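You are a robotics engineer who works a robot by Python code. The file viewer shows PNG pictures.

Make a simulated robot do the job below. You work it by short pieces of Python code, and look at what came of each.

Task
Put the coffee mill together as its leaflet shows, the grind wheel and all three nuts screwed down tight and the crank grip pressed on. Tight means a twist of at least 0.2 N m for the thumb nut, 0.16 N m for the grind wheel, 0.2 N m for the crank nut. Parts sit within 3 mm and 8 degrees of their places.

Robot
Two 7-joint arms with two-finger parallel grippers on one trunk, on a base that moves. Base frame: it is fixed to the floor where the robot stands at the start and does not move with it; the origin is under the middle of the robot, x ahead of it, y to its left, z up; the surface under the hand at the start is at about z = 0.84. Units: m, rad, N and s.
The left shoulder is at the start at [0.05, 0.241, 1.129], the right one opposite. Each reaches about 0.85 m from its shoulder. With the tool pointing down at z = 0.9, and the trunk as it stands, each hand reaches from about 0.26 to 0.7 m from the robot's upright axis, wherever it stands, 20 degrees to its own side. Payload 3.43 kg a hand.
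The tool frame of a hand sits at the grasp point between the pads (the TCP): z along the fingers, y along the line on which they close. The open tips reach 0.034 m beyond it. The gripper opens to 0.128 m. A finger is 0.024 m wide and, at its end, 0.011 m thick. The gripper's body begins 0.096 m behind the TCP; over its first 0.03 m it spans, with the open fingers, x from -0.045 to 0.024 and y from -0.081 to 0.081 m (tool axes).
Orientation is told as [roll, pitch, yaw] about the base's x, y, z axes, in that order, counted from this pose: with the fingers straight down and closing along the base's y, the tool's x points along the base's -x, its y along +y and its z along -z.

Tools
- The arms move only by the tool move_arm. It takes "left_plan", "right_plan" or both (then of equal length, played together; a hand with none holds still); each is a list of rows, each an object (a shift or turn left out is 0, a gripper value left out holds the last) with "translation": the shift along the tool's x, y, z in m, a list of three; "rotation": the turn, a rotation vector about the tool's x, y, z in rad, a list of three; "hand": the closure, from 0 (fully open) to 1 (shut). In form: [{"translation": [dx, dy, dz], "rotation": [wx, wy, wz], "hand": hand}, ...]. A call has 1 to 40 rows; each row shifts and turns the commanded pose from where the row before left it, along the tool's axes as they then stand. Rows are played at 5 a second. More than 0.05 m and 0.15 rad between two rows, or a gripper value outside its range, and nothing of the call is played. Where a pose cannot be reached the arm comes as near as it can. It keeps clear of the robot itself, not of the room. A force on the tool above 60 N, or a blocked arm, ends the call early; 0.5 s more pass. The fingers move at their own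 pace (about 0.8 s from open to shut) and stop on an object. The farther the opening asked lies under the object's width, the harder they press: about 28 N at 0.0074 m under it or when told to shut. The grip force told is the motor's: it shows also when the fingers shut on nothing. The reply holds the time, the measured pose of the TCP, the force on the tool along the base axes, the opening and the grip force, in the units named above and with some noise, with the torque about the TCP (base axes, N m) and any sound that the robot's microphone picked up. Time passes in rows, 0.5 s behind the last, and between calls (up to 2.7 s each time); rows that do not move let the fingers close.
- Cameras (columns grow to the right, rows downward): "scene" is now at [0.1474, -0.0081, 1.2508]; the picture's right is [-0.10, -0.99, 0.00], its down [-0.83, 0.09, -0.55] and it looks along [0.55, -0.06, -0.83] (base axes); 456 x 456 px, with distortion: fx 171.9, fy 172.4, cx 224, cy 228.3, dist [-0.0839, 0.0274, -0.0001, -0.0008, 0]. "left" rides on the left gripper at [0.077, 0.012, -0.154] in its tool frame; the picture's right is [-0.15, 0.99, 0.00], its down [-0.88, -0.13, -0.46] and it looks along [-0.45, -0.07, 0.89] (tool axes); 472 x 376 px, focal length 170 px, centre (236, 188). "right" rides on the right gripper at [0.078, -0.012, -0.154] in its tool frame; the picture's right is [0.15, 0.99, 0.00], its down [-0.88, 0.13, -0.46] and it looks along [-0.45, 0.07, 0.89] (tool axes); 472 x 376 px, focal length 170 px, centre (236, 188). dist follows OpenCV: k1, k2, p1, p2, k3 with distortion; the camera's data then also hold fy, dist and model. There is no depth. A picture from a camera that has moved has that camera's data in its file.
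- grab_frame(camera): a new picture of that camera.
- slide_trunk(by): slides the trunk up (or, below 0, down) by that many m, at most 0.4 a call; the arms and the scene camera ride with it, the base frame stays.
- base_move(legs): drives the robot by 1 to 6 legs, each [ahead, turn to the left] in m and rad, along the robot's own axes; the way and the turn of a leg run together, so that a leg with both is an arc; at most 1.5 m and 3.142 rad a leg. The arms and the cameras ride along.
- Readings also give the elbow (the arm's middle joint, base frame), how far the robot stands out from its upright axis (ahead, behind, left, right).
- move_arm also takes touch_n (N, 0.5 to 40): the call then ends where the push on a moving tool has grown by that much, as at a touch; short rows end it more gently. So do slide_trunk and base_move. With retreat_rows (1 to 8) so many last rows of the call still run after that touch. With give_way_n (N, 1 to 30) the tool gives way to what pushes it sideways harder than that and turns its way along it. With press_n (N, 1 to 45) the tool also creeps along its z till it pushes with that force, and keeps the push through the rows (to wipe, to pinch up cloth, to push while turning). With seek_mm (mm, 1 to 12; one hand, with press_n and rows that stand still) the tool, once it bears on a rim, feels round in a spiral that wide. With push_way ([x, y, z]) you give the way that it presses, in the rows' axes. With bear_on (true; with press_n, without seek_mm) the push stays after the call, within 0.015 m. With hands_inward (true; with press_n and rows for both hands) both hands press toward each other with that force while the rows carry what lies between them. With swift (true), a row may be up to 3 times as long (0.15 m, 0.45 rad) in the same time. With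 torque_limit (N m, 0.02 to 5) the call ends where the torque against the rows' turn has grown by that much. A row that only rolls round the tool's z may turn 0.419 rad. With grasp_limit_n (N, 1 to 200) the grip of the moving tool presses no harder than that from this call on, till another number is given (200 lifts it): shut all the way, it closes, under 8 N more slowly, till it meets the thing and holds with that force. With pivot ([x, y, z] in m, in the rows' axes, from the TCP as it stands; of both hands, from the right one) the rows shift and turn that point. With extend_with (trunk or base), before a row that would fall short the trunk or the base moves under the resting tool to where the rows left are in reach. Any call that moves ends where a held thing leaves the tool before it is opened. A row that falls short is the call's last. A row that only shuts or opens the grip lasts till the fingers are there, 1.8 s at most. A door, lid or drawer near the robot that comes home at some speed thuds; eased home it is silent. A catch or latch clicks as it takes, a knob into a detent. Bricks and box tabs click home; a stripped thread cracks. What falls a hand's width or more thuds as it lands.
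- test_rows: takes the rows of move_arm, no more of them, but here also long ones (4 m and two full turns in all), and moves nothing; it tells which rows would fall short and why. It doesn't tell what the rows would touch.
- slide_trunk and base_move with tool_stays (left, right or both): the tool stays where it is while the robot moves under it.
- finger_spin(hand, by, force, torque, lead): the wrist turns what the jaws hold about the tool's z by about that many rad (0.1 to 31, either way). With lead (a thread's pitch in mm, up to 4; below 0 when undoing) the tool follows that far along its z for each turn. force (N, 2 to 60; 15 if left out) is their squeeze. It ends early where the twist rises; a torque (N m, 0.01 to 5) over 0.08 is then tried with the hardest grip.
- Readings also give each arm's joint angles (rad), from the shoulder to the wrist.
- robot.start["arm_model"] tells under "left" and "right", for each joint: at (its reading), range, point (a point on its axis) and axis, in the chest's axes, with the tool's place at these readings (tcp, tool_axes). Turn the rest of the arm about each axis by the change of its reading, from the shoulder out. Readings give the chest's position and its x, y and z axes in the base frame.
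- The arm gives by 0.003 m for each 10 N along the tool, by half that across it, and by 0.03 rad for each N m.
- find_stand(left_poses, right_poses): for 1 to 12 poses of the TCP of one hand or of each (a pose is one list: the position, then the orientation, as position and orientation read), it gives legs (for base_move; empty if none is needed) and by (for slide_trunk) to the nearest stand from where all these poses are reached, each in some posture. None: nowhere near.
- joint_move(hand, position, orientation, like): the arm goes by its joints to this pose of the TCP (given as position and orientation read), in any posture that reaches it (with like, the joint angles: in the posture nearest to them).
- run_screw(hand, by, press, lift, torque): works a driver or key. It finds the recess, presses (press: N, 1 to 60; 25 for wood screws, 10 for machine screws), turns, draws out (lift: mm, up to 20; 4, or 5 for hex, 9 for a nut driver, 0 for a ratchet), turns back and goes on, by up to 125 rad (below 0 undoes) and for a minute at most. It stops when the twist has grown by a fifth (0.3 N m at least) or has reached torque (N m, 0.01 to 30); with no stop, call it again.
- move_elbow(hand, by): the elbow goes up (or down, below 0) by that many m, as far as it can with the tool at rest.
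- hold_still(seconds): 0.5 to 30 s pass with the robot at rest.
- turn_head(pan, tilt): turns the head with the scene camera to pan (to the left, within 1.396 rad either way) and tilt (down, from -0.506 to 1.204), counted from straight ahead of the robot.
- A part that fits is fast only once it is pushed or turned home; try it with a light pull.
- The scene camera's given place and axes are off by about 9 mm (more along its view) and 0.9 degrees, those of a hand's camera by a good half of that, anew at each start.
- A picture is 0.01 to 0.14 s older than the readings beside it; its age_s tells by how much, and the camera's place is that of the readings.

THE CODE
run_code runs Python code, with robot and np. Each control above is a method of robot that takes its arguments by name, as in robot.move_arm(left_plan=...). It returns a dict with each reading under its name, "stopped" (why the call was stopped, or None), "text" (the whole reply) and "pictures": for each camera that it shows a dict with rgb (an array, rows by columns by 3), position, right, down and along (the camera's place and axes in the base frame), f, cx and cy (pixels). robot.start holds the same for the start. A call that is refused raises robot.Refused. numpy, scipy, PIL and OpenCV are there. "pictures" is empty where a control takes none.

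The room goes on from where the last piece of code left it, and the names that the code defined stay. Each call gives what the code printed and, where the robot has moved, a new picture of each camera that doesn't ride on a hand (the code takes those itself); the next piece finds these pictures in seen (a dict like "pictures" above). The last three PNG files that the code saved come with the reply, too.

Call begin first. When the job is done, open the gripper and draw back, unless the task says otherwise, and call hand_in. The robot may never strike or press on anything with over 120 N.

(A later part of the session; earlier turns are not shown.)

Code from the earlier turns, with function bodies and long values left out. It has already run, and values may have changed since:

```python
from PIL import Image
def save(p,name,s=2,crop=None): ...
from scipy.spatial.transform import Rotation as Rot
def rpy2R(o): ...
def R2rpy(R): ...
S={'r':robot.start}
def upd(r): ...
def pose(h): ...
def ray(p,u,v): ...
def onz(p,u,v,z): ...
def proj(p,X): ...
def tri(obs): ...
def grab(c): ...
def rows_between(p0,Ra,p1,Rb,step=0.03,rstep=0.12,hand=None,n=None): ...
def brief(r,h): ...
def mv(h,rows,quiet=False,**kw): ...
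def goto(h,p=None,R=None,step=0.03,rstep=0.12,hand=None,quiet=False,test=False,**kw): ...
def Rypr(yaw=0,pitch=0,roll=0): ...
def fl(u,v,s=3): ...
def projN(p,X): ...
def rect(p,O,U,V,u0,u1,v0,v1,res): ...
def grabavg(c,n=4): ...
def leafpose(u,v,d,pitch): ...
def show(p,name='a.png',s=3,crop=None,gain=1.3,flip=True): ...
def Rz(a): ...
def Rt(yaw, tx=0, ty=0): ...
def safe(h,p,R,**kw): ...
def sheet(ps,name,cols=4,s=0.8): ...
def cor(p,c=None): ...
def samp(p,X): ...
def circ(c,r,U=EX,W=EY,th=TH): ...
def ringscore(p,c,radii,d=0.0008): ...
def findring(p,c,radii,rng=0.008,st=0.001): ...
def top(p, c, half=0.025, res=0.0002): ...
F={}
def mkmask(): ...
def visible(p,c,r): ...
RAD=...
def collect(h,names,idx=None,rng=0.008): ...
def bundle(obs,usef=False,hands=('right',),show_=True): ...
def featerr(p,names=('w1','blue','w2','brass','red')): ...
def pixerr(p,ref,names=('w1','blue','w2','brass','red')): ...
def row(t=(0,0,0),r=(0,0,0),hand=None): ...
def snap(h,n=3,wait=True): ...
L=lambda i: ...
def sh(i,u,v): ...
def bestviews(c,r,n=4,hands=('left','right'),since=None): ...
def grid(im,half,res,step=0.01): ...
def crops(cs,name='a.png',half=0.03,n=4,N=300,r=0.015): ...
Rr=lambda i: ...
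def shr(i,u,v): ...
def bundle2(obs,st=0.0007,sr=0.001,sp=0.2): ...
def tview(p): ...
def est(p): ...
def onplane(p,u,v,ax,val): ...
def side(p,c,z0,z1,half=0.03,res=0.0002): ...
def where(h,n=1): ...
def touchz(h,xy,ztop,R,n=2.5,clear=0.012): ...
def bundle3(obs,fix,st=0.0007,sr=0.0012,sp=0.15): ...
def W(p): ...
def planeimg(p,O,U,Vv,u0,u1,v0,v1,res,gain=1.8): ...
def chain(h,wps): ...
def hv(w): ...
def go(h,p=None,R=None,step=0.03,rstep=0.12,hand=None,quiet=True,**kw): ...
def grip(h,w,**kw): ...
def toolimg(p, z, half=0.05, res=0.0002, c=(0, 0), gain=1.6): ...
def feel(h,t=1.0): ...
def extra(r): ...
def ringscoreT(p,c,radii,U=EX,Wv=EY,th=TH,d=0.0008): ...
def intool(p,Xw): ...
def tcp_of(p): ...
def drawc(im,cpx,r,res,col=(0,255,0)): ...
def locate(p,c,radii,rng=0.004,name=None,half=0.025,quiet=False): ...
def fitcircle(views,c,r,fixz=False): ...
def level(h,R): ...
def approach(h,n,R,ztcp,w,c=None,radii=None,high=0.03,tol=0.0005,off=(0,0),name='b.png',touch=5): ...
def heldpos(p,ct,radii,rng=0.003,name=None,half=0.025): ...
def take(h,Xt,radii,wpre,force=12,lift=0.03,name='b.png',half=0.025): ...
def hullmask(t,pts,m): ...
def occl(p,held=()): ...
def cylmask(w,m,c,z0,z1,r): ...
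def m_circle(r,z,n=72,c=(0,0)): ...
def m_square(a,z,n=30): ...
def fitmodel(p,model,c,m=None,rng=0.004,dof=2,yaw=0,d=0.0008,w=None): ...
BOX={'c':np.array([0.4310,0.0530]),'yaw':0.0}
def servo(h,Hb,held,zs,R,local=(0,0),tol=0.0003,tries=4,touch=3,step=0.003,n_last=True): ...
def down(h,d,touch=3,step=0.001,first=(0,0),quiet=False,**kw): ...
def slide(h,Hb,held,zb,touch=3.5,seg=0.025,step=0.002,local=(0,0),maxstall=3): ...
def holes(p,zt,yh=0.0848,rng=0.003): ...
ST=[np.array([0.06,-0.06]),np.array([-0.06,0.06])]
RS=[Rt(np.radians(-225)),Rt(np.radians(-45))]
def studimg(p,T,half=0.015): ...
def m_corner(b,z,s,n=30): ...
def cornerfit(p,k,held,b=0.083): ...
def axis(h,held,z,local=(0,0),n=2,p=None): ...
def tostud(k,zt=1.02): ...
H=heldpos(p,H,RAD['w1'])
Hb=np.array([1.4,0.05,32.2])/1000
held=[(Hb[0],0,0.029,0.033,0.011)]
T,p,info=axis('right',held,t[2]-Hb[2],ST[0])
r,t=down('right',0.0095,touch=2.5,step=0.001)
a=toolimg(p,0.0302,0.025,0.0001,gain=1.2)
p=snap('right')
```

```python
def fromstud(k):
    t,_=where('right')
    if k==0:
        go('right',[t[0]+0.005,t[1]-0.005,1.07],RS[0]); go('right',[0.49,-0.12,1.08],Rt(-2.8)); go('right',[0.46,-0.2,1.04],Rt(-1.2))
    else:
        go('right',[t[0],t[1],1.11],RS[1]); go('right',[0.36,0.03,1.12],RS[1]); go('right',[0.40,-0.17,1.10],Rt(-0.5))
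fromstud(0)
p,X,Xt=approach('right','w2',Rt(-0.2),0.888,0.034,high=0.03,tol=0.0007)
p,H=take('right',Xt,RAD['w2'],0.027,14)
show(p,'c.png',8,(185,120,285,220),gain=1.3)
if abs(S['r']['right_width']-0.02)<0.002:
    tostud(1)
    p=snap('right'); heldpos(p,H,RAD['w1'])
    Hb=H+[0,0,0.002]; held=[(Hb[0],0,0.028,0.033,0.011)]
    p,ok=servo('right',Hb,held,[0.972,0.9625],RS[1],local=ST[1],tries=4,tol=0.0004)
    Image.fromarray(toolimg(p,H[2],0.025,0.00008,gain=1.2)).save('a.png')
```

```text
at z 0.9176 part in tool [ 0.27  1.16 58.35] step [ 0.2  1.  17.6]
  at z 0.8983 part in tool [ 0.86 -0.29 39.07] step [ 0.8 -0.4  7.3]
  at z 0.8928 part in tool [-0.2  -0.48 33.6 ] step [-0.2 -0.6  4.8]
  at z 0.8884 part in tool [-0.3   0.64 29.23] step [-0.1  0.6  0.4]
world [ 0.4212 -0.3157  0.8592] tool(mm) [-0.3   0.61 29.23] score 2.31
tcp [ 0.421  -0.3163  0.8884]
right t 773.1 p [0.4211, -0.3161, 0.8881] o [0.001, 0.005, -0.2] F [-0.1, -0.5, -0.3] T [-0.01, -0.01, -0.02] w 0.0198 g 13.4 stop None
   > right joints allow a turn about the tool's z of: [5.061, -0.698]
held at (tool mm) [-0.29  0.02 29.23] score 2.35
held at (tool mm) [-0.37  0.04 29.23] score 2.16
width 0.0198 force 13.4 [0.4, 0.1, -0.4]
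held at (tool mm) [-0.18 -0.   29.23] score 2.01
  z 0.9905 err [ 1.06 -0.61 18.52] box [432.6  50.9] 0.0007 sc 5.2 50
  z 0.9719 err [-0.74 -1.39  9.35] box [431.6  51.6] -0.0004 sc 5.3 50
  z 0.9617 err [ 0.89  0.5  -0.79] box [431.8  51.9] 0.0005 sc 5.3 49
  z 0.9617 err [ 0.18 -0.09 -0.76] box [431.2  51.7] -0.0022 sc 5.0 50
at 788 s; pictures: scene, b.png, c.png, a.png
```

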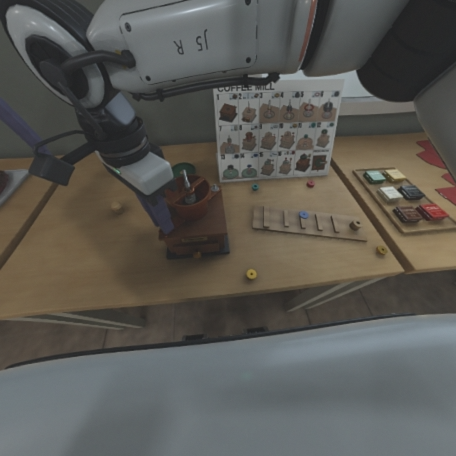

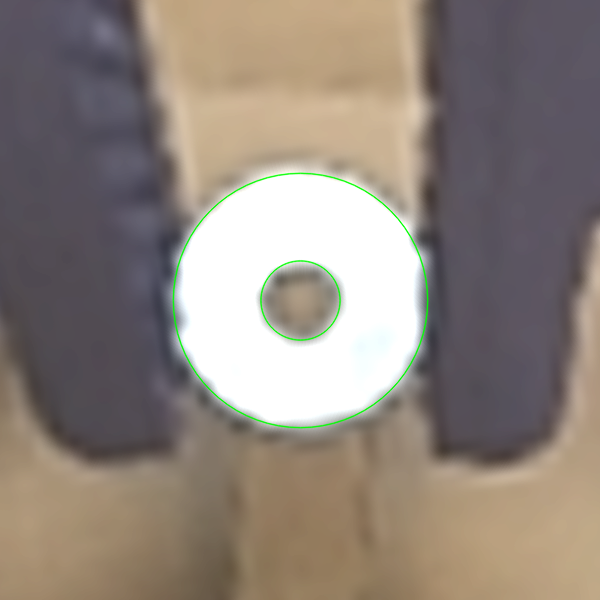

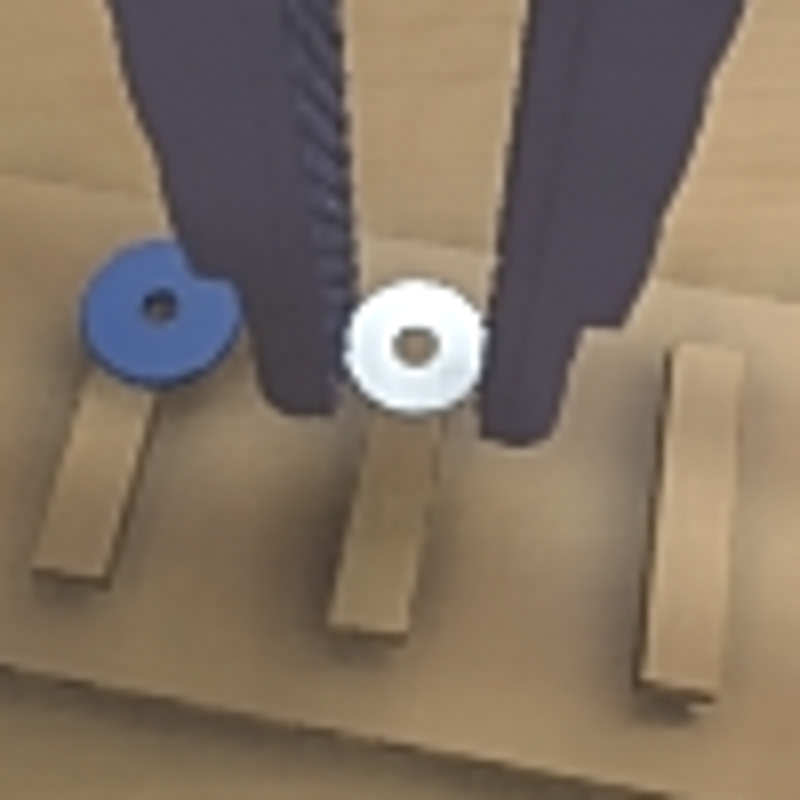

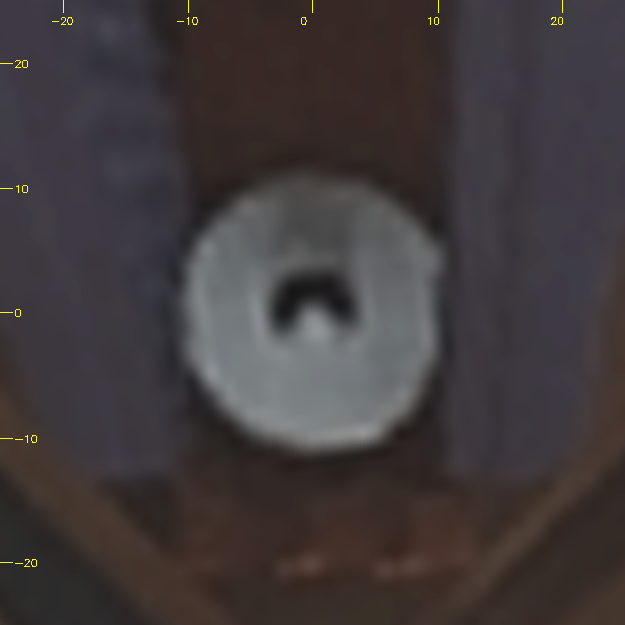

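```python
r,t=down('right',0.007,touch=2.5,step=0.0007); print('bottom',t[2]-Hb[2])
T,p,info=axis('right',held,t[2]-Hb[2],ST[1]); print((T-Hb)*1000)
Image.fromarray(toolimg(p,H[2],0.025,0.00008,gain=1.2)).save('a.png')
if t[2]-Hb[2]<0.957:
    r,t=down('right',t[2]-0.979,touch=2.5,step=0.001); print('bottom',t[2]-Hb[2])
    if t[2]<0.982:
        grip('right',0.03,quiet=True)
        mv('right',[row([0,0,-0.005])]*2+[row([0,0,-0.012])]*1,quiet=True)
        p=snap('right'); show(p,'b.png',8,(185,110,285,210),gain=1.4)
```

```text
down: tcp [0.3714 0.1126 0.9861] F [0.6, -0.1, -0.3] T [-0.01, 0.04, 0.0] w 0.0198 free []
bottom 0.9549185484200472
[-0.7556  0.1112 -0.0497]
down: tcp [0.3716 0.1129 0.9784] F [-0.4, -0.2, -0.7] T [-0.01, 0.0, -0.01] w 0.0198 free []
bottom 0.9472090718986914
at 795 s; pictures: scene, a.png, b.png
```

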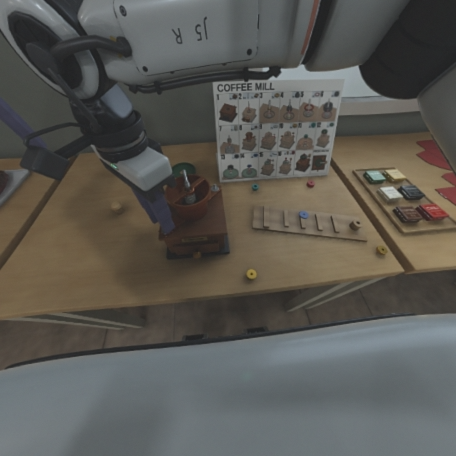

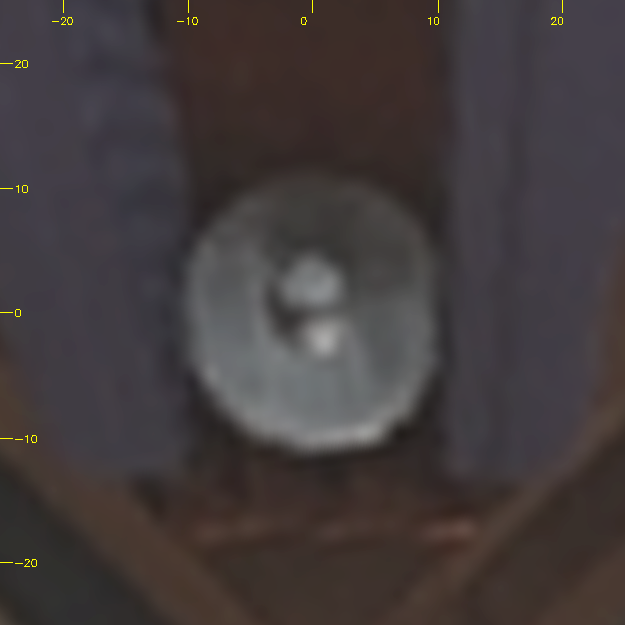

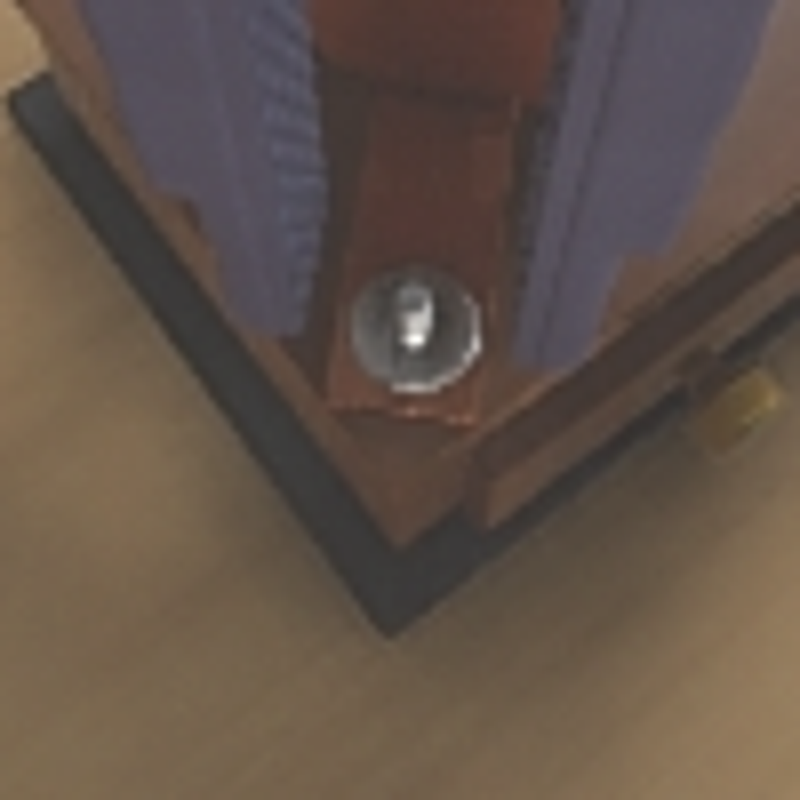

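```python
fromstud(1)
RAD['nutA']=RAD['nutB']=[0.0125,0.003]
go('right',[0.30,-0.14,1.02],Rt(-0.8))
p,X,Xt=approach('right','nutA',Rt(-0.8),0.877,0.038,high=0.03,tol=0.0007)
show(p,'c.png',8,(185,120,285,220),gain=1.3)
print(S['r']['text'])
r=upd(robot.finger_spin(hand='right',by=1.0,force=10)); brief(r,'right')
```

```text
at z 0.9054 part in tool [ 2.56  0.69 52.44] step [ 2.5  0.6 16.4]
  at z 0.8891 part in tool [ 0.34 -0.17 36.12] step [ 0.3 -0.3  9.1]
  at z 0.8799 part in tool [ 0.14  0.34 26.88] step [0.1 0.3 2.9]
  at z 0.8772 part in tool [ 0.38  0.23 24.22] step [0.4 0.2 0.2]
world [ 0.2812 -0.078   0.853 ] tool(mm) [ 0.38  0.28 24.23] score 1.95
tcp [ 0.2813 -0.0785  0.8772]
clock: 808.1
left_position: [0.4235, 0.3615, 1.0996]
left_orientation: [0.005, -0.001, 0.502]
left_contact_force: [-0.9, -0.3, 0.1]
left_mean force: [-0.51, 0.12, -0.05]
left_torque: [-0.01, 0.02, 0.0]
left_width: 0.1274
left_finger_force: 0.0
left_joint angles: [2.302, 1.063, -1.873, 1.646, -1.197, 1.892, -2.051]
left_elbow: [0.1802, 0.5052, 1.2349]
right_position: [0.2818, -0.0787, 0.8775]
right_orientation: [-0.001, -0.001, -0.8]
right_contact_force: [0.0, 0.0, 0.0]
right_mean force: [0.42, 0.44, -0.07]
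right_torque: [-0.02, 0.0, -0.02]
right_width: 0.0378
right_finger_force: 0.1
right_joint angles: [1.852, 0.459, -1.881, 2.307, -1.501, 1.271, -0.545]
right_elbow: [0.3261, -0.3638, 1.2037]
trunk travel left (down, up): [-0.3, 0.101]
robot x, y, heading: [-0.0003, -0.0011, 0.005]
stands out: [0.476, 0.28, 0.569, 0.425]
chest position: [-0.0002, 0.0015, 1.1285]
chest axes: [[1.0, 0.0, 0.0], [0.0, 1.0, 0.0], [0.0, 0.0, 1.0]]
head pan, tilt: [-0.103, 0.983]
right t 814.2 p [0.2824, -0.0783, 0.877] o [0.001, -0.003, -1.8] F [-0.8, 0.2, -0.9] T [-0.01, -0.02, 0.0] w 0.0394 g 0.0 stop None
   > fingers rolled: 0.995
   > strokes: 1
at 814 s; pictures: scene, b.png, c.png
```

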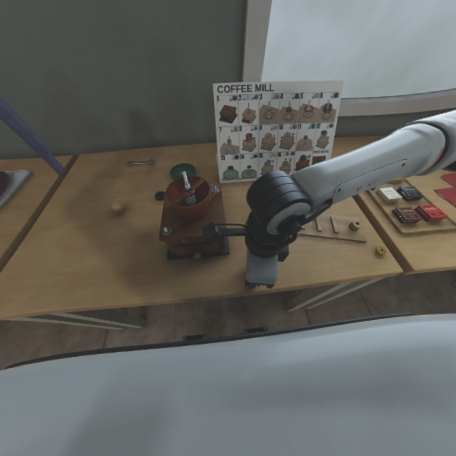

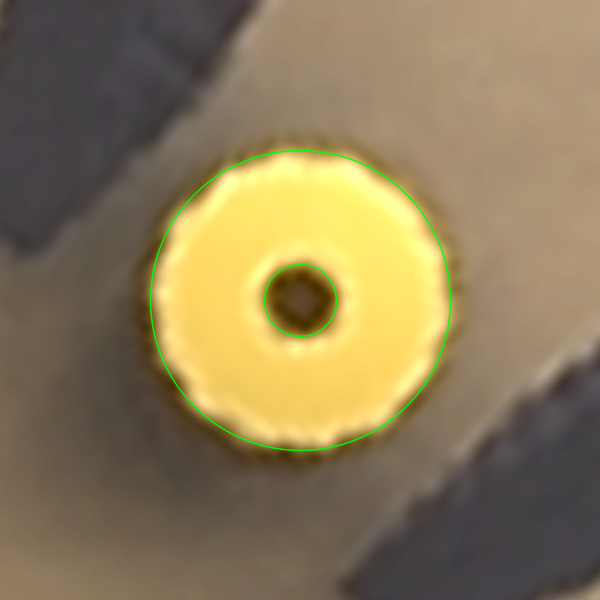

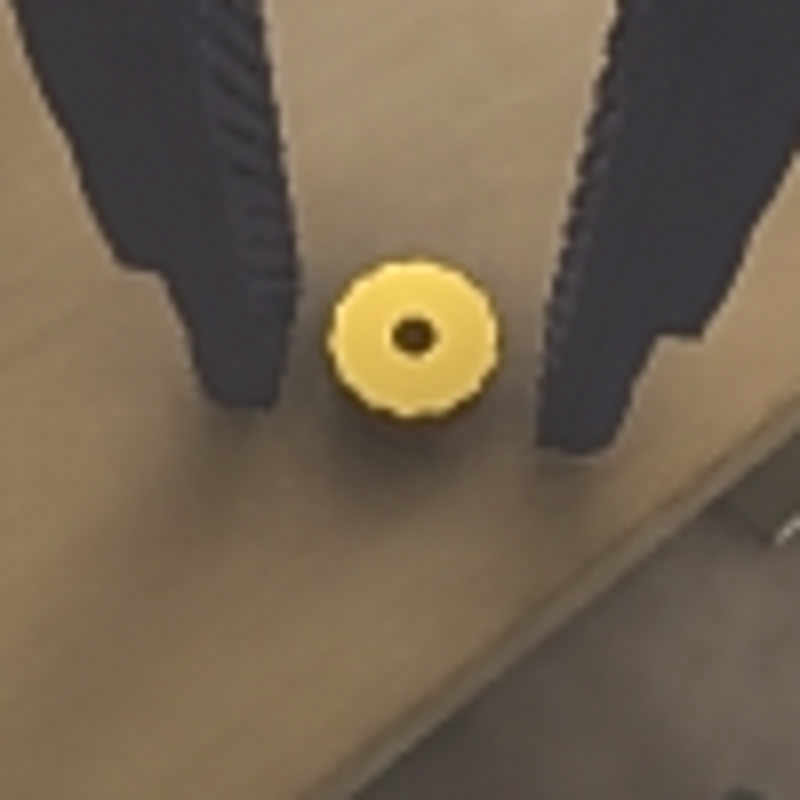

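```python
mv('right',[row(r=[0,0,-0.35])]*4,quiet=True); print(S['r']['right_orientation'])
p=snap('right'); X,Xt=locate(p,F['nutA'],RAD['nutA'])
r=upd(robot.finger_spin(hand='right',by=3.6,force=10)); brief(r,'right')
p=snap('right'); X,Xt=locate(p,F['nutA'],RAD['nutA'])
```

```text
[0.0, -0.004, -0.399]
world [ 0.2815 -0.0777  0.853 ] tool(mm) [ 0.02 -0.46 24.71] score 1.87
right t 834.1 p [0.2817, -0.0773, 0.8778] o [0.0, -0.005, -0.859] F [-0.4, -0.9, -0.3] T [0.01, 0.01, 0.02] w 0.0387 g 0.0 stop None
   > fingers rolled: 3.595
   > strokes: 3
world [ 0.2809 -0.0766  0.853 ] tool(mm) [ 0.59  0.36 24.51] score 1.94
at 835 s; pictures: scene
```

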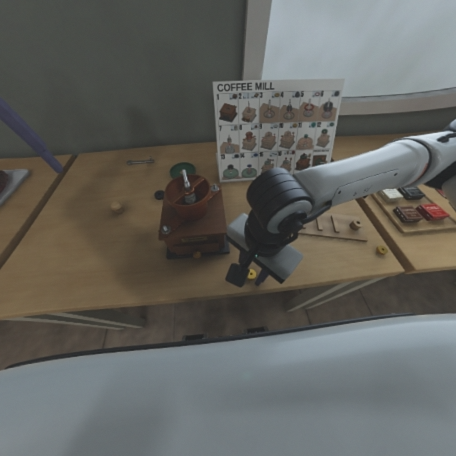

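```python
def centred_take(h,n,Xt,wopen,wpre,force,tol=0.00035,lift=0.03,half=0.025):
    for k in range(6):
        p=snap(h,2); X,Xt=locate(p,F[n],RAD[n],quiet=True)
        if abs(Xt[0])>tol or abs(Xt[1])>0.001:
            mv(h,[row([Xt[0]*0.8,Xt[1]*0.8,0])],quiet=True); continue
        break
    print('before closing',Xt*1000)
    return take(h,Xt,RAD[n],wpre,force,lift,half=half)
F['nutA']=X.copy()
p,H=centred_take('right','nutA',Xt,0.038,0.031,15)
go('right',[0.30,-0.07,1.08],RS[1]); go('right',[0.34,0.06,1.11],RS[1]); go('right',[0.371,0.113,1.09],RS[1]); go('right',[0.371,0.113,1.02],RS[1],step=0.015)
Hb=H+[0,0,0.013]; held=[(Hb[0],0,H[2],Hb[2],0.013)]
p,ok=servo('right',Hb,held,[0.972,0.9625],RS[1],local=ST[1],tries=4,tol=0.0004)
show(p,'a.png',8,(185,110,285,210),gain=1.4)
```

```text
before closing [ 0.2883  0.4082 25.157 ]
right t 838.7 p [0.2824, -0.0778, 0.8785] o [0.0, -0.005, -0.859] F [-0.1, -0.6, 0.1] T [-0.01, -0.01, 0.01] w 0.0247 g 14.0 stop None
   > right joints allow a turn about the tool's z of: [3.491, -2.443]
held at (tool mm) [ 0.27  0.17 25.16] score 1.93
held at (tool mm) [ 0.18  0.17 25.16] score 1.82
width 0.0244 force 13.3 [0.5, -0.2, -1.7]
  z 0.9824 err [-1.74 -0.8  10.36] box [432.3  51.5] -0.0009 sc 5.1 50
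  z 0.9725 err [ 0.18  0.41 10.04] box [431.5  52. ] -0.0021 sc 5.3 49
  z 0.9614 err [-0.65 -0.48 -1.14] box [431.8  52.7] 0.0006 sc 5.3 50
  z 0.9616 err [ 0.49  0.13 -0.91] box [431.8  51.3] -0.0027 sc 5.4 49
  z 0.9616 err [ 0.4   0.11 -0.9 ] box [431.7  51.3] -0.0026 sc 5.1 49
at 852 s; pictures: scene, b.png, a.png
```

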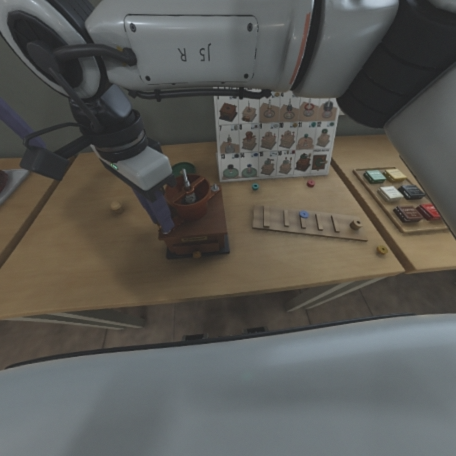

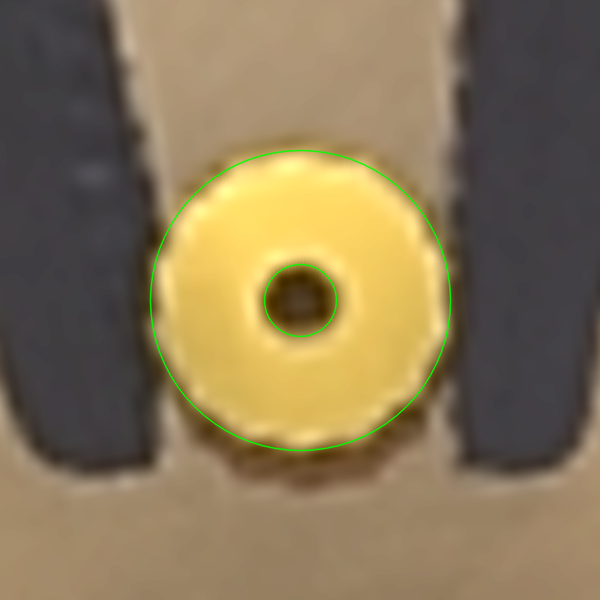

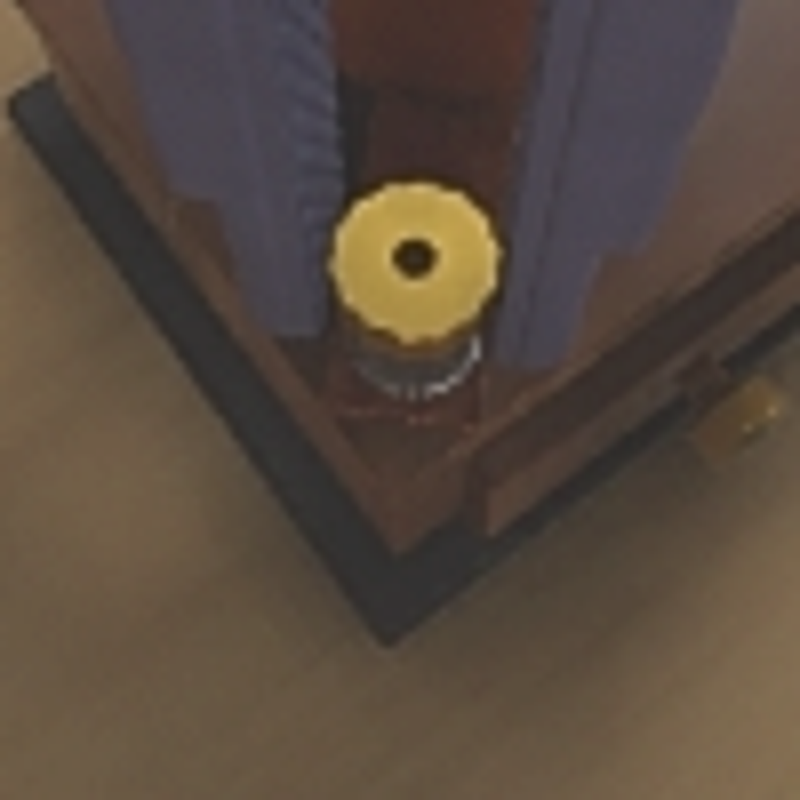

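```python
r,t=down('right',0.016,touch=3,step=0.0006); print('bottom',t[2]-Hb[2])
T,p,info=axis('right',held,t[2]-Hb[2],ST[1]); print((T-Hb)*1000,feel('right'))
show(p,'a.png',8,(185,110,285,210),gain=1.4); heldpos(p,H,RAD['nutA'])
```

```text
down: tcp [0.3722 0.1126 0.9873] F [0.7, 0.7, 0.8] T [0.01, -0.05, 0.01] w 0.0235 STOP []
bottom 0.9491224165386599
[-0.6337 -0.0188 -0.0197] (array([ 0.4,  2.5, -0.1]), array([ 0.07, -0.02,  0.  ]))
held at (tool mm) [-0.05  0.28 25.16] score 1.28
at 859 s; pictures: scene, a.png
```

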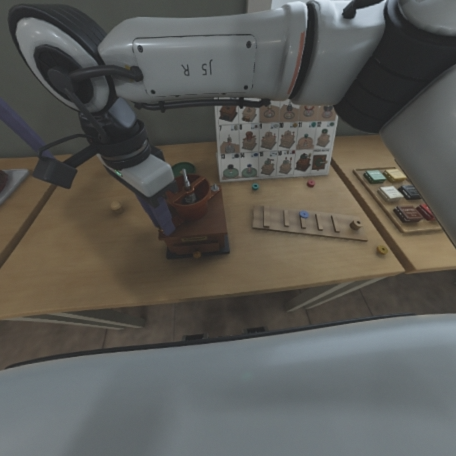

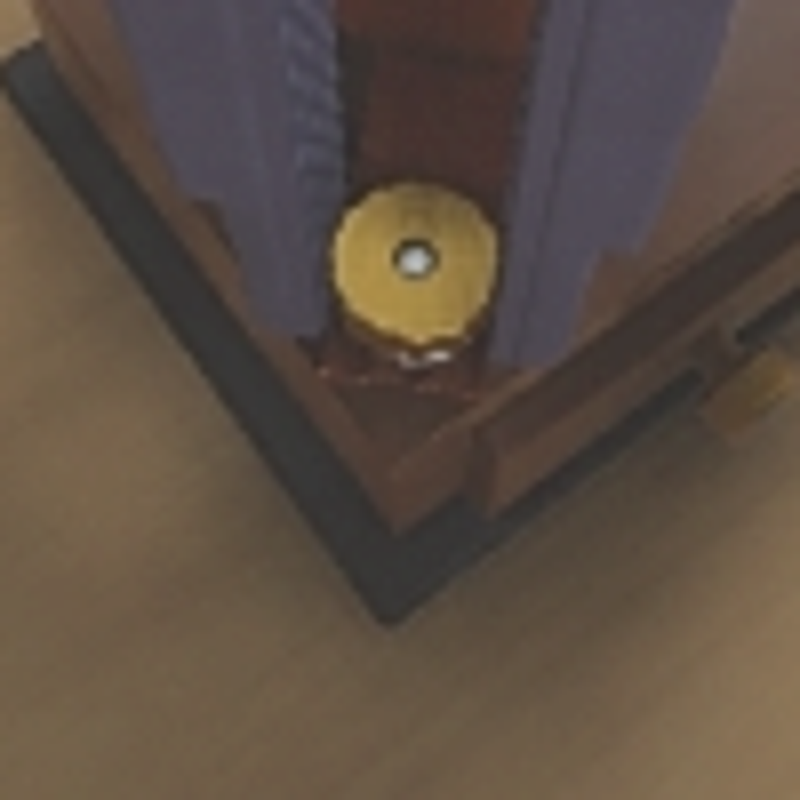

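```python
def nutT(h,n,c,quiet=False):
    p=snap(h,2); X,Xt=locate(p,c,RAD[n],rng=0.003,quiet=quiet); return p,X,Xt
def centre(h,n,c,tol=0.0004,tries=5):
    for k in range(tries):
        p,X,Xt=nutT(h,n,c,quiet=True)
        if np.abs(Xt[:2]).max()<tol or k==tries-1: break
        mv(h,[row([Xt[0]*0.8,Xt[1]*0.8,0])],quiet=True)
    print('centred: world',X,'tool',Xt*1000); return p,X,Xt
grip('right',0.034)
NC=np.array([0.3714,0.1125,0.962])
p,X,Xt=nutT('right','nutA',NC)
mv('right',[row(r=[0,0,-0.785/3])]*3,quiet=True)
p,X,Xt=centre('right','nutA',NC)
r=upd(robot.finger_spin(hand='right',by=3.14,force=12,lead=1.0,torque=0.3)); brief(r,'right')
p,X,Xt=nutT('right','nutA',NC); show(p,'a.png',8,(185,110,285,210),gain=1.4)
```

```text
right t 859.5 p [0.372, 0.1121, 0.9861] o [-0.003, 0.003, -0.778] F [0.9, 0.1, 0.4] T [0.03, 0.03, 0.0] w 0.0336 g 0.0 stop None
   > right joints allow a turn about the tool's z of: [4.014, -2.094]
world [0.372  0.1132 0.962 ] tool(mm) [ 0.8   0.78 24.95] score 1.36
centred: world [0.3714 0.1129 0.962 ] tool [ 0.1852 -0.3885 25.9978]
right t 871.6 p [0.3726, 0.1132, 0.9881] o [0.004, -0.002, -3.137] F [-0.1, 0.1, -0.4] T [0.01, -0.03, -0.01] w 0.0374 g 0.0 stop None
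   > fingers rolled: 3.142
   > strokes: 2
world [0.3709 0.1139 0.962 ] tool(mm) [-1.04  0.34 26.  ] score 1.23
at 872 s; pictures: scene, a.png
```

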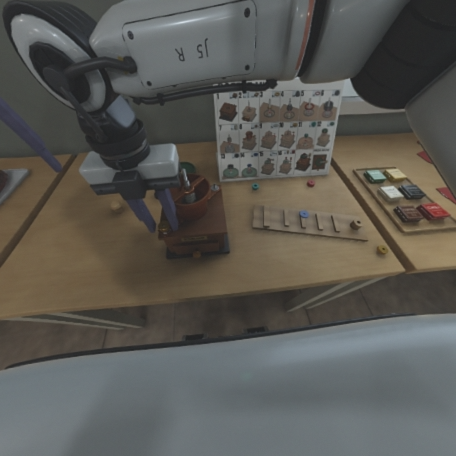

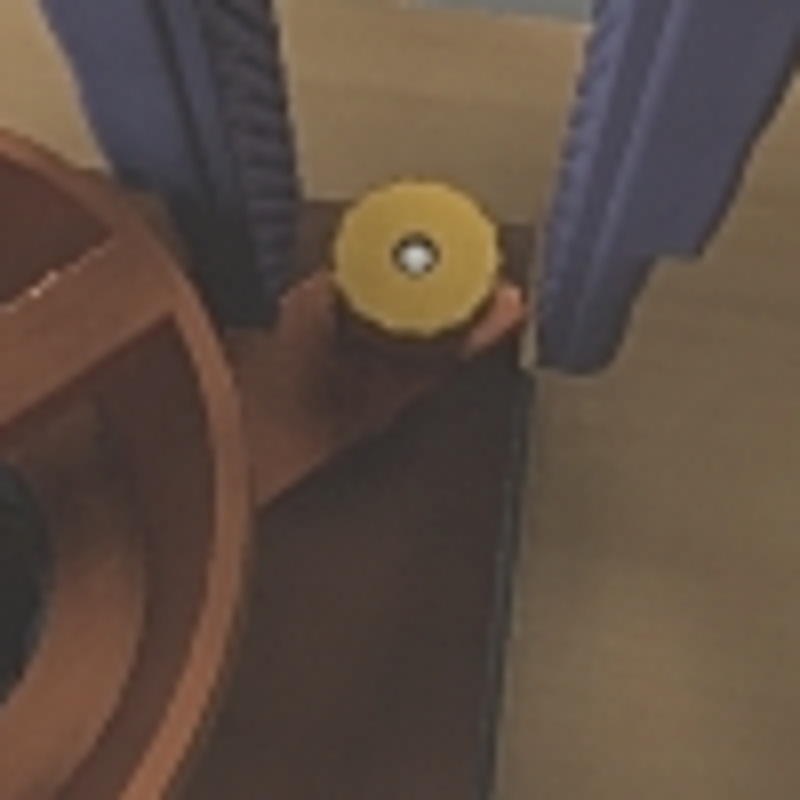

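```python
mv('right',[row([0,0,-0.01],hand=hv(0.034))]*3,quiet=True)
mv('right',[row(r=[0,0,-0.3925])]*8,quiet=True)
go('right',[NC[0],NC[1],0.995],Rt(0),step=0.008)
p,X,Xt=centre('right','nutA',NC,tol=0.001)
go('right',[NC[0],NC[1],0.986],Rt(0),step=0.004,touch_n=4)
p,X,Xt=centre('right','nutA',NC)
def quarter(h,n,c,torque,force=12,lead=1.0,by=1.55):
    y0=S['r'][h+'_orientation'][2]
    r=upd(robot.finger_spin(hand=h,by=by,force=force,lead=lead,torque=torque))
    print('spin: t',r['clock'],'p',r[h+'_position'],'yaw',y0,'->',r[h+'_orientation'][2],'F',r[h+'_contact_force'],'T',r[h+'_torque'],'stop',r['stopped'],extra(r))
    return r
def back(h,R,w):
    _,Ra=where(h); a=Rot.from_matrix(Ra.T@R).as_rotvec()[2]; k=max(1,int(np.ceil(abs(a)/0.4)))
    mv(h,[row(hand=hv(w))]+[row(r=[0,0,a/k])]*k,quiet=True)
for i in range(4):
    r=quarter('right','nutA',NC,0.3)
    if r['stopped'] or len(extra(r))>2: break
    back('right',Rt(0),0.033); p,X,Xt=centre('right','nutA',NC,tol=0.0006,tries=3)
show(p,'a.png',8,(185,110,285,210),gain=1.4)
```

```text
centred: world [0.3724 0.1127 0.962 ] tool [-0.3595  0.8421 33.7486]
centred: world [0.3711 0.1134 0.962 ] tool [-0.0797  0.1473 23.771 ]
spin: t 887.3 p [0.3711, 0.1132, 0.9858] yaw -0.001 -> -1.554 F [-1.6, 0.8, 0.2] T [0.01, 0.03, 0.02] stop None ['fingers rolled: 1.553', 'strokes: 2']
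centred: world [0.371  0.1128 0.962 ] tool [-0.241  -0.2348 23.8674]
spin: t 897.7 p [0.372, 0.1141, 0.9857] yaw 0.005 -> -1.543 F [0.4, -0.3, 0.2] T [0.0, 0.04, 0.02] stop None ['fingers rolled: 1.553', 'strokes: 2']
centred: world [0.3709 0.1134 0.962 ] tool [ 1.2102 -0.3389 23.5015]
spin: t 908.6 p [0.3715, 0.1136, 0.9861] yaw -0.005 -> -1.554 F [0.7, 0.1, -0.3] T [-0.03, -0.01, 0.0] stop None ['fingers rolled: 1.553', 'strokes: 2']
centred: world [0.3699 0.1124 0.962 ] tool [ 0.0626 -0.1467 24.0982]
spin: t 918.9 p [0.3724, 0.1132, 0.986] yaw 0.003 -> -1.547 F [-0.1, -0.5, -0.4] T [0.02, 0.02, -0.02] stop None ['fingers rolled: 1.553', 'strokes: 2']
centred: world [0.3707 0.1125 0.962 ] tool [-0.4982 -0.1476 24.6632]
at 922 s; pictures: scene, a.png
```

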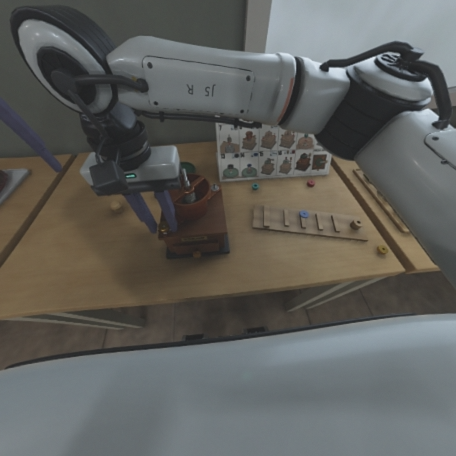

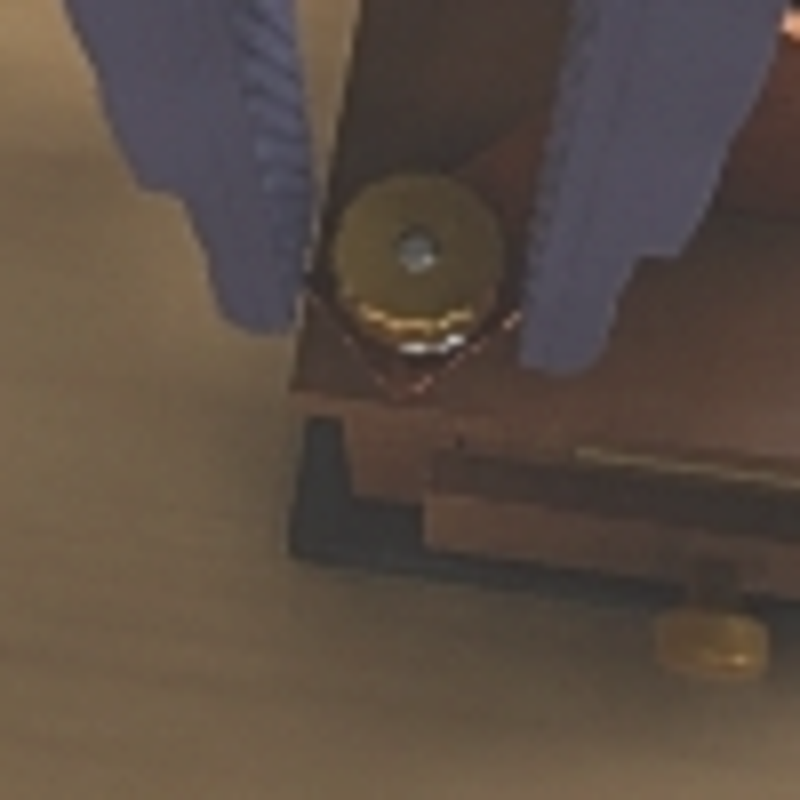

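```python
def nutheight(k,n='nutA',z0=0.961):
    T,p,info=axis('right',[(0,0,0.02,0.04,0.013)],z0,ST[k],n=3)
    t=tview(p); X,sc=findring(t,T,RAD[n],rng=0.003)
    o,d=ray(t,*proj(t,X)); Ra=tcp_of(p)[1]; dz=Ra.T@np.array([0,0,-1.])
    A=np.c_[d,-dz]; s=np.linalg.lstsq(A,T-o,rcond=None)[0]
    print('   nut top z %.4f'%(z0-s[1]),'box',np.round(info[0][:2]*1000,1),'yaw %.4f'%info[1]); return z0-s[1],p
for i in range(6):
    r=quarter('right','nutA',NC,0.3)
    if r['stopped'] or len(extra(r))>2: break
    back('right',RS[1],0.033); nutheight(1)
    back('right',Rt(0),0.033); p,X,Xt=centre('right','nutA',NC-[0,0,0.001],tol=0.0006,tries=3)
p=snap('right'); show(p,'a.png',8,(185,110,285,210),gain=1.4)
```

```text
spin: t 929.0 p [0.3712, 0.1141, 0.9858] yaw -0.003 -> -1.551 F [-0.1, 0.6, 0.2] T [0.02, -0.01, -0.05] stop None ['fingers rolled: 1.553', 'strokes: 2']
   nut top z 0.9579 box [431.3  52.3] yaw -0.0019
centred: world [0.3708 0.1127 0.961 ] tool [ 0.3841 -0.3605 24.7135]
spin: t 939.7 p [0.3712, 0.1128, 0.9857] yaw -0.003 -> -1.549 F [0.7, 0.1, 0.4] T [0.01, 0.03, -0.04] stop None ['fingers rolled: 1.553', 'strokes: 2']
   nut top z 0.9588 box [431.8  52.1] yaw 0.0000
centred: world [0.3709 0.1132 0.961 ] tool [ 0.1507 -0.432  24.4739]
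spin: t 950.7 p [0.3705, 0.114, 0.9849] yaw 0.0 -> -1.547 F [-0.2, -0.2, 0.6] T [0.0, -0.02, 0.04] stop None ['fingers rolled: 1.553', 'strokes: 2']
   nut top z 0.9576 box [431.3  53.4] yaw -0.0003
centred: world [0.3704 0.1133 0.961 ] tool [ 0.1488  0.0288 24.3585]
spin: t 960.9 p [0.3711, 0.1138, 0.9852] yaw 0.004 -> -1.548 F [0.3, 0.8, 0.7] T [-0.01, 0.0, 0.01] stop None ['fingers rolled: 1.553', 'strokes: 2']
   nut top z 0.9570 box [433.4  51.8] yaw -0.0011
centred: world [0.3699 0.1125 0.961 ] tool [ 0.2668  0.0376 24.3264]
spin: t 972.4 p [0.3702, 0.1146, 0.9859] yaw -0.001 -> -1.547 F [0.4, -0.5, 0.1] T [0.02, -0.01, 0.03] stop None ['fingers rolled: 1.553', 'strokes: 2']
   nut top z 0.9578 box [430.8  52.6] yaw -0.0002
centred: world [0.3699 0.1124 0.961 ] tool [-0.554   0.2482 25.0349]
spin: t 984.6 p [0.372, 0.1145, 0.9852] yaw 0.003 -> -1.549 F [0.0, 0.8, -0.1] T [0.03, 0.0, 0.02] stop None ['fingers rolled: 1.553', 'strokes: 2']
   nut top z 0.9570 box [431.8  51.8] yaw -0.0019
centred: world [0.3699 0.1133 0.961 ] tool [ 0.082  -0.5211 23.6148]
at 990 s; pictures: scene, a.png
```

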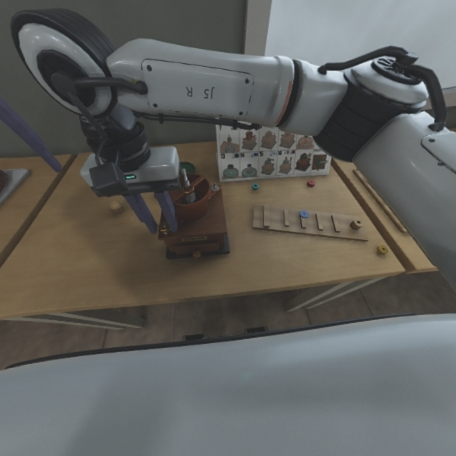

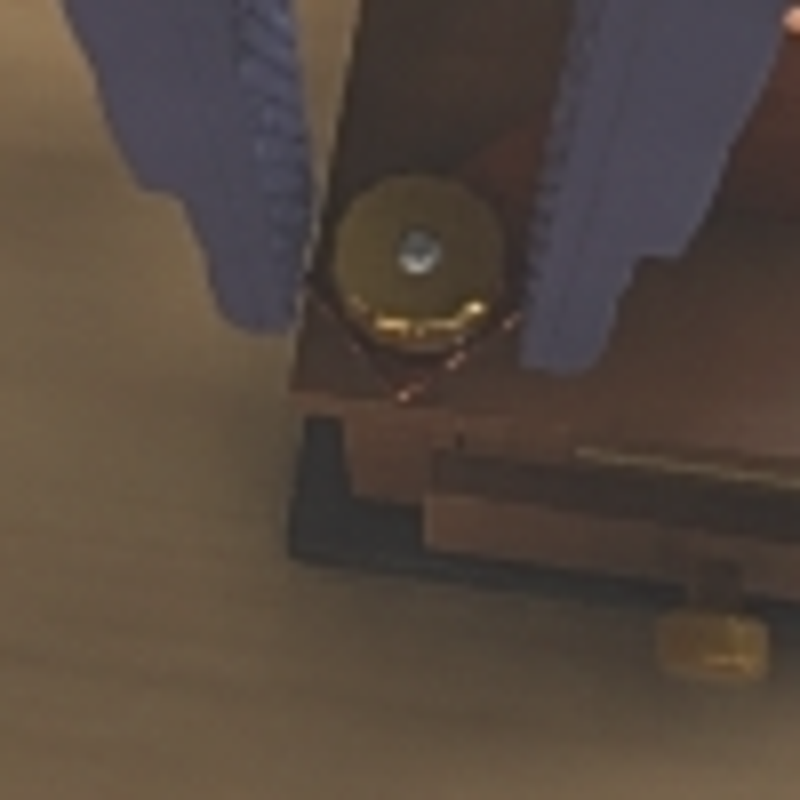

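```python
NC[2]=0.958
for i in range(6):
    r=quarter('right','nutA',NC,0.3)
    if r['stopped'] or len(extra(r))>2: break
    back('right',RS[1],0.033); nutheight(1)
    back('right',Rt(0),0.033); p,X,Xt=centre('right','nutA',NC,tol=0.0006,tries=3)
print(r['text'])
p=snap('right'); show(p,'a.png',8,(185,110,285,210),gain=1.4)
```

```text
spin: t 997.1 p [0.3707, 0.1138, 0.9849] yaw -0.002 -> -1.545 F [0.2, 0.3, 0.5] T [0.0, 0.02, 0.0] stop None ['fingers rolled: 1.553', 'strokes: 2']
   nut top z 0.9576 box [431.5  53.2] yaw -0.0004
centred: world [0.3713 0.1136 0.958 ] tool [ 0.1117 -0.1576 27.8006]
spin: t 1009.6 p [0.3716, 0.1138, 0.9844] yaw 0.003 -> -1.545 F [0.6, 0.4, 0.4] T [0.01, -0.01, 0.02] stop None ['fingers rolled: 1.553', 'strokes: 2']
   nut top z 0.9571 box [431.3  52.7] yaw -0.0008
centred: world [0.3715 0.1129 0.958 ] tool [ 0.433  -0.3293 26.3733]
spin: t 1022.3 p [0.3715, 0.113, 0.9843] yaw -0.006 -> -1.554 F [-0.5, 0.0, 0.5] T [0.0, 0.03, 0.04] stop None ['fingers rolled: 1.553', 'strokes: 2']
   nut top z 0.9573 box [432.3  52.1] yaw -0.0001
centred: world [0.3709 0.1129 0.958 ] tool [ 0.0094 -0.3629 26.0384]
spin: t 1032.7 p [0.3707, 0.113, 0.9839] yaw -0.001 -> -1.552 F [-0.3, 0.9, 0.3] T [-0.02, -0.01, 0.0] stop None ['fingers rolled: 1.553', 'strokes: 2']
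   nut top z 0.9578 box [431.5  53.2] yaw -0.0012
centred: world [0.3709 0.1147 0.958 ] tool [-0.596  -0.2309 25.9157]
spin: t 1043.5 p [0.3724, 0.1137, 0.983] yaw -0.003 -> -1.551 F [-0.1, 0.0, -0.3] T [0.05, -0.02, 0.01] stop None ['fingers rolled: 1.553', 'strokes: 2']
   nut top z 0.9572 box [432.2  51.6] yaw -0.0018
centred: world [0.3711 0.1133 0.958 ] tool [ 0.1946  0.1305 24.5973]
spin: t 1054.9 p [0.3702, 0.1147, 0.9832] yaw 0.0 -> -1.548 F [-0.1, 0.5, -0.5] T [-0.01, -0.01, 0.02] stop None ['fingers rolled: 1.553', 'strokes: 2']
   nut top z 0.9570 box [431.1  52.1] yaw -0.0009
centred: world [0.3717 0.1129 0.958 ] tool [-0.6416 -0.4756 24.4921]
clock: 1054.9
left_position: [0.4224, 0.3627, 1.1005]
left_orientation: [0.005, -0.001, 0.502]
left_contact_force: [0.0, -0.7, -0.4]
left_mean force: [0.03, -0.22, 0.12]
left_torque: [-0.02, 0.02, -0.03]
left_width: 0.1274
left_finger_force: 0.1
left_joint angles: [2.307, 1.059, -1.871, 1.639, -1.194, 1.897, -2.051]
left_elbow: [0.1754, 0.5009, 1.2351]
right_position: [0.3702, 0.1147, 0.9832]
right_orientation: [0.001, 0.006, -1.548]
right_contact_force: [-0.1, 0.5, -0.5]
right_mean force: [-0.13, 0.13, -0.19]
right_torque: [-0.01, -0.01, 0.02]
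right_width: 0.0379
right_finger_force: 0.1
right_joint angles: [1.777, -0.115, -1.489, 1.431, -1.377, 1.651, -0.03]
right_elbow: [0.3513, -0.1845, 1.1905]
trunk travel left (down, up): [-0.298, 0.103]
robot x, y, heading: [-0.0003, -0.0011, 0.005]
stands out: [0.476, 0.28, 0.568, 0.297]
chest position: [-0.0004, -0.0007, 1.1256]
chest axes: [[1.0, 0.0, 0.0], [0.0, 1.0, 0.0], [0.0, 0.0, 1.0]]
head pan, tilt: [-0.103, 0.983]
fingers rolled: 1.553
strokes: 2
at 1061 s; pictures: scene, a.png
```

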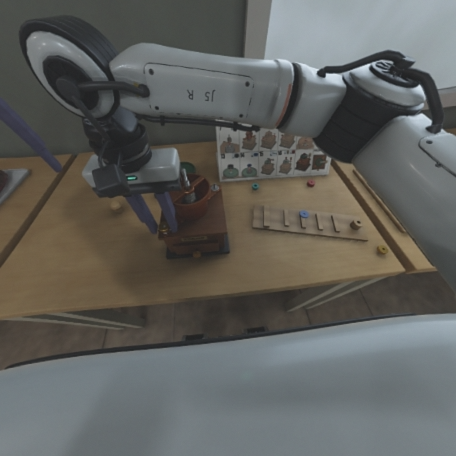

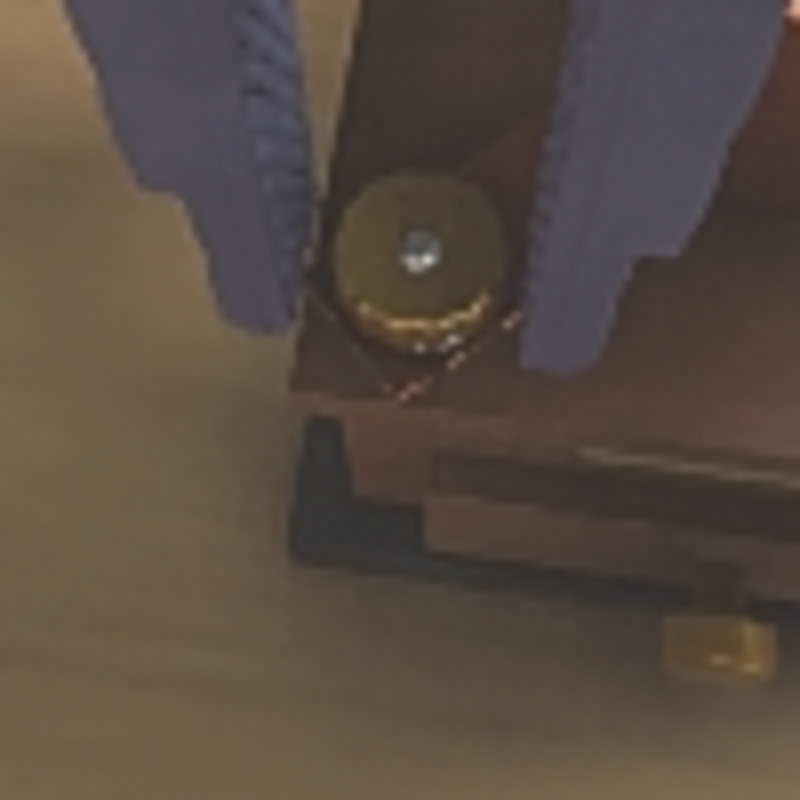

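```python
def mtorque(h,n=4):
    Ts=[];Fs=[]
    for i in range(n):
        r=upd(robot.hold_still(seconds=0.5)); Ts.append(r[h+'_torque']); Fs.append(r[h+'_mean force'])
    return np.mean(Fs,0),np.mean(Ts,0)
print('open',mtorque('right'))
r=grip('right',0.0,grasp_limit_n=200)
print('shut',mtorque('right'))
ims=[]
for i in range(8):
    r=mv('right',[row(r=[0,0,0.03])]*2,quiet=True)
    f,t=mtorque('right',3); print(i,'yaw',S['r']['right_orientation'][2],'F',f,'T',t,'w',S['r']['right_width'],extra(r))
    if i%2==0: p=snap('right',3,wait=False); ims.append(np.clip(top(W(p),NC,0.02,0.0001)*2,0,255).astype(np.uint8)[:400,:400])
    if abs(t[2])>0.27: break
Image.fromarray(np.hstack(ims)).save('a.png')
```

```text
open (array([ 0.01 ,  0.095, -0.055]), array([-0.005,  0.015,  0.   ]))
right t 1063.5 p [0.371, 0.1133, 0.9825] o [0.005, 0.0, 0.0] F [-0.5, -0.9, -0.6] T [-0.05, 0.04, -0.02] w 0.0236 g 27.6 stop None
   > right joints allow a turn about the tool's z of: [4.712, -1.396]
shut (array([-0.0525, -1.8325, -0.0875]), array([-0.0525, -0.01  ,  0.055 ]))
0 yaw -0.057 F [ 0.2467  0.43   -0.1967] T [-0.03    0.0067  0.0833] w 0.0236 []
1 yaw -0.118 F [-0.7633 -0.6567 -2.85  ] T [0.0333 0.0133 0.0633] w 0.0235 []
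2 yaw -0.178 F [-1.1633 -0.53   -3.2   ] T [0.0033 0.0267 0.09  ] w 0.0235 []
3 yaw -0.237 F [-0.43   -0.02   -0.1833] T [-0.01    0.0167  0.0967] w 0.0235 []
4 yaw -0.296 F [-2.9667 -0.6267  0.2167] T [ 0.0333 -0.01    0.0767] w 0.0235 []
5 yaw -0.359 F [-0.87   -0.0333  0.0267] T [-0.0133 -0.0067  0.0867] w 0.0235 []
6 yaw -0.42 F [-2.9067 -0.5    -0.4067] T [ 0.0267 -0.0167  0.0967] w 0.0235 []
7 yaw -0.476 F [-3.0767 -0.6933 -0.5733] T [ 0.05   -0.0233  0.1067] w 0.0235 []
at 1084 s; pictures: scene, a.png
```

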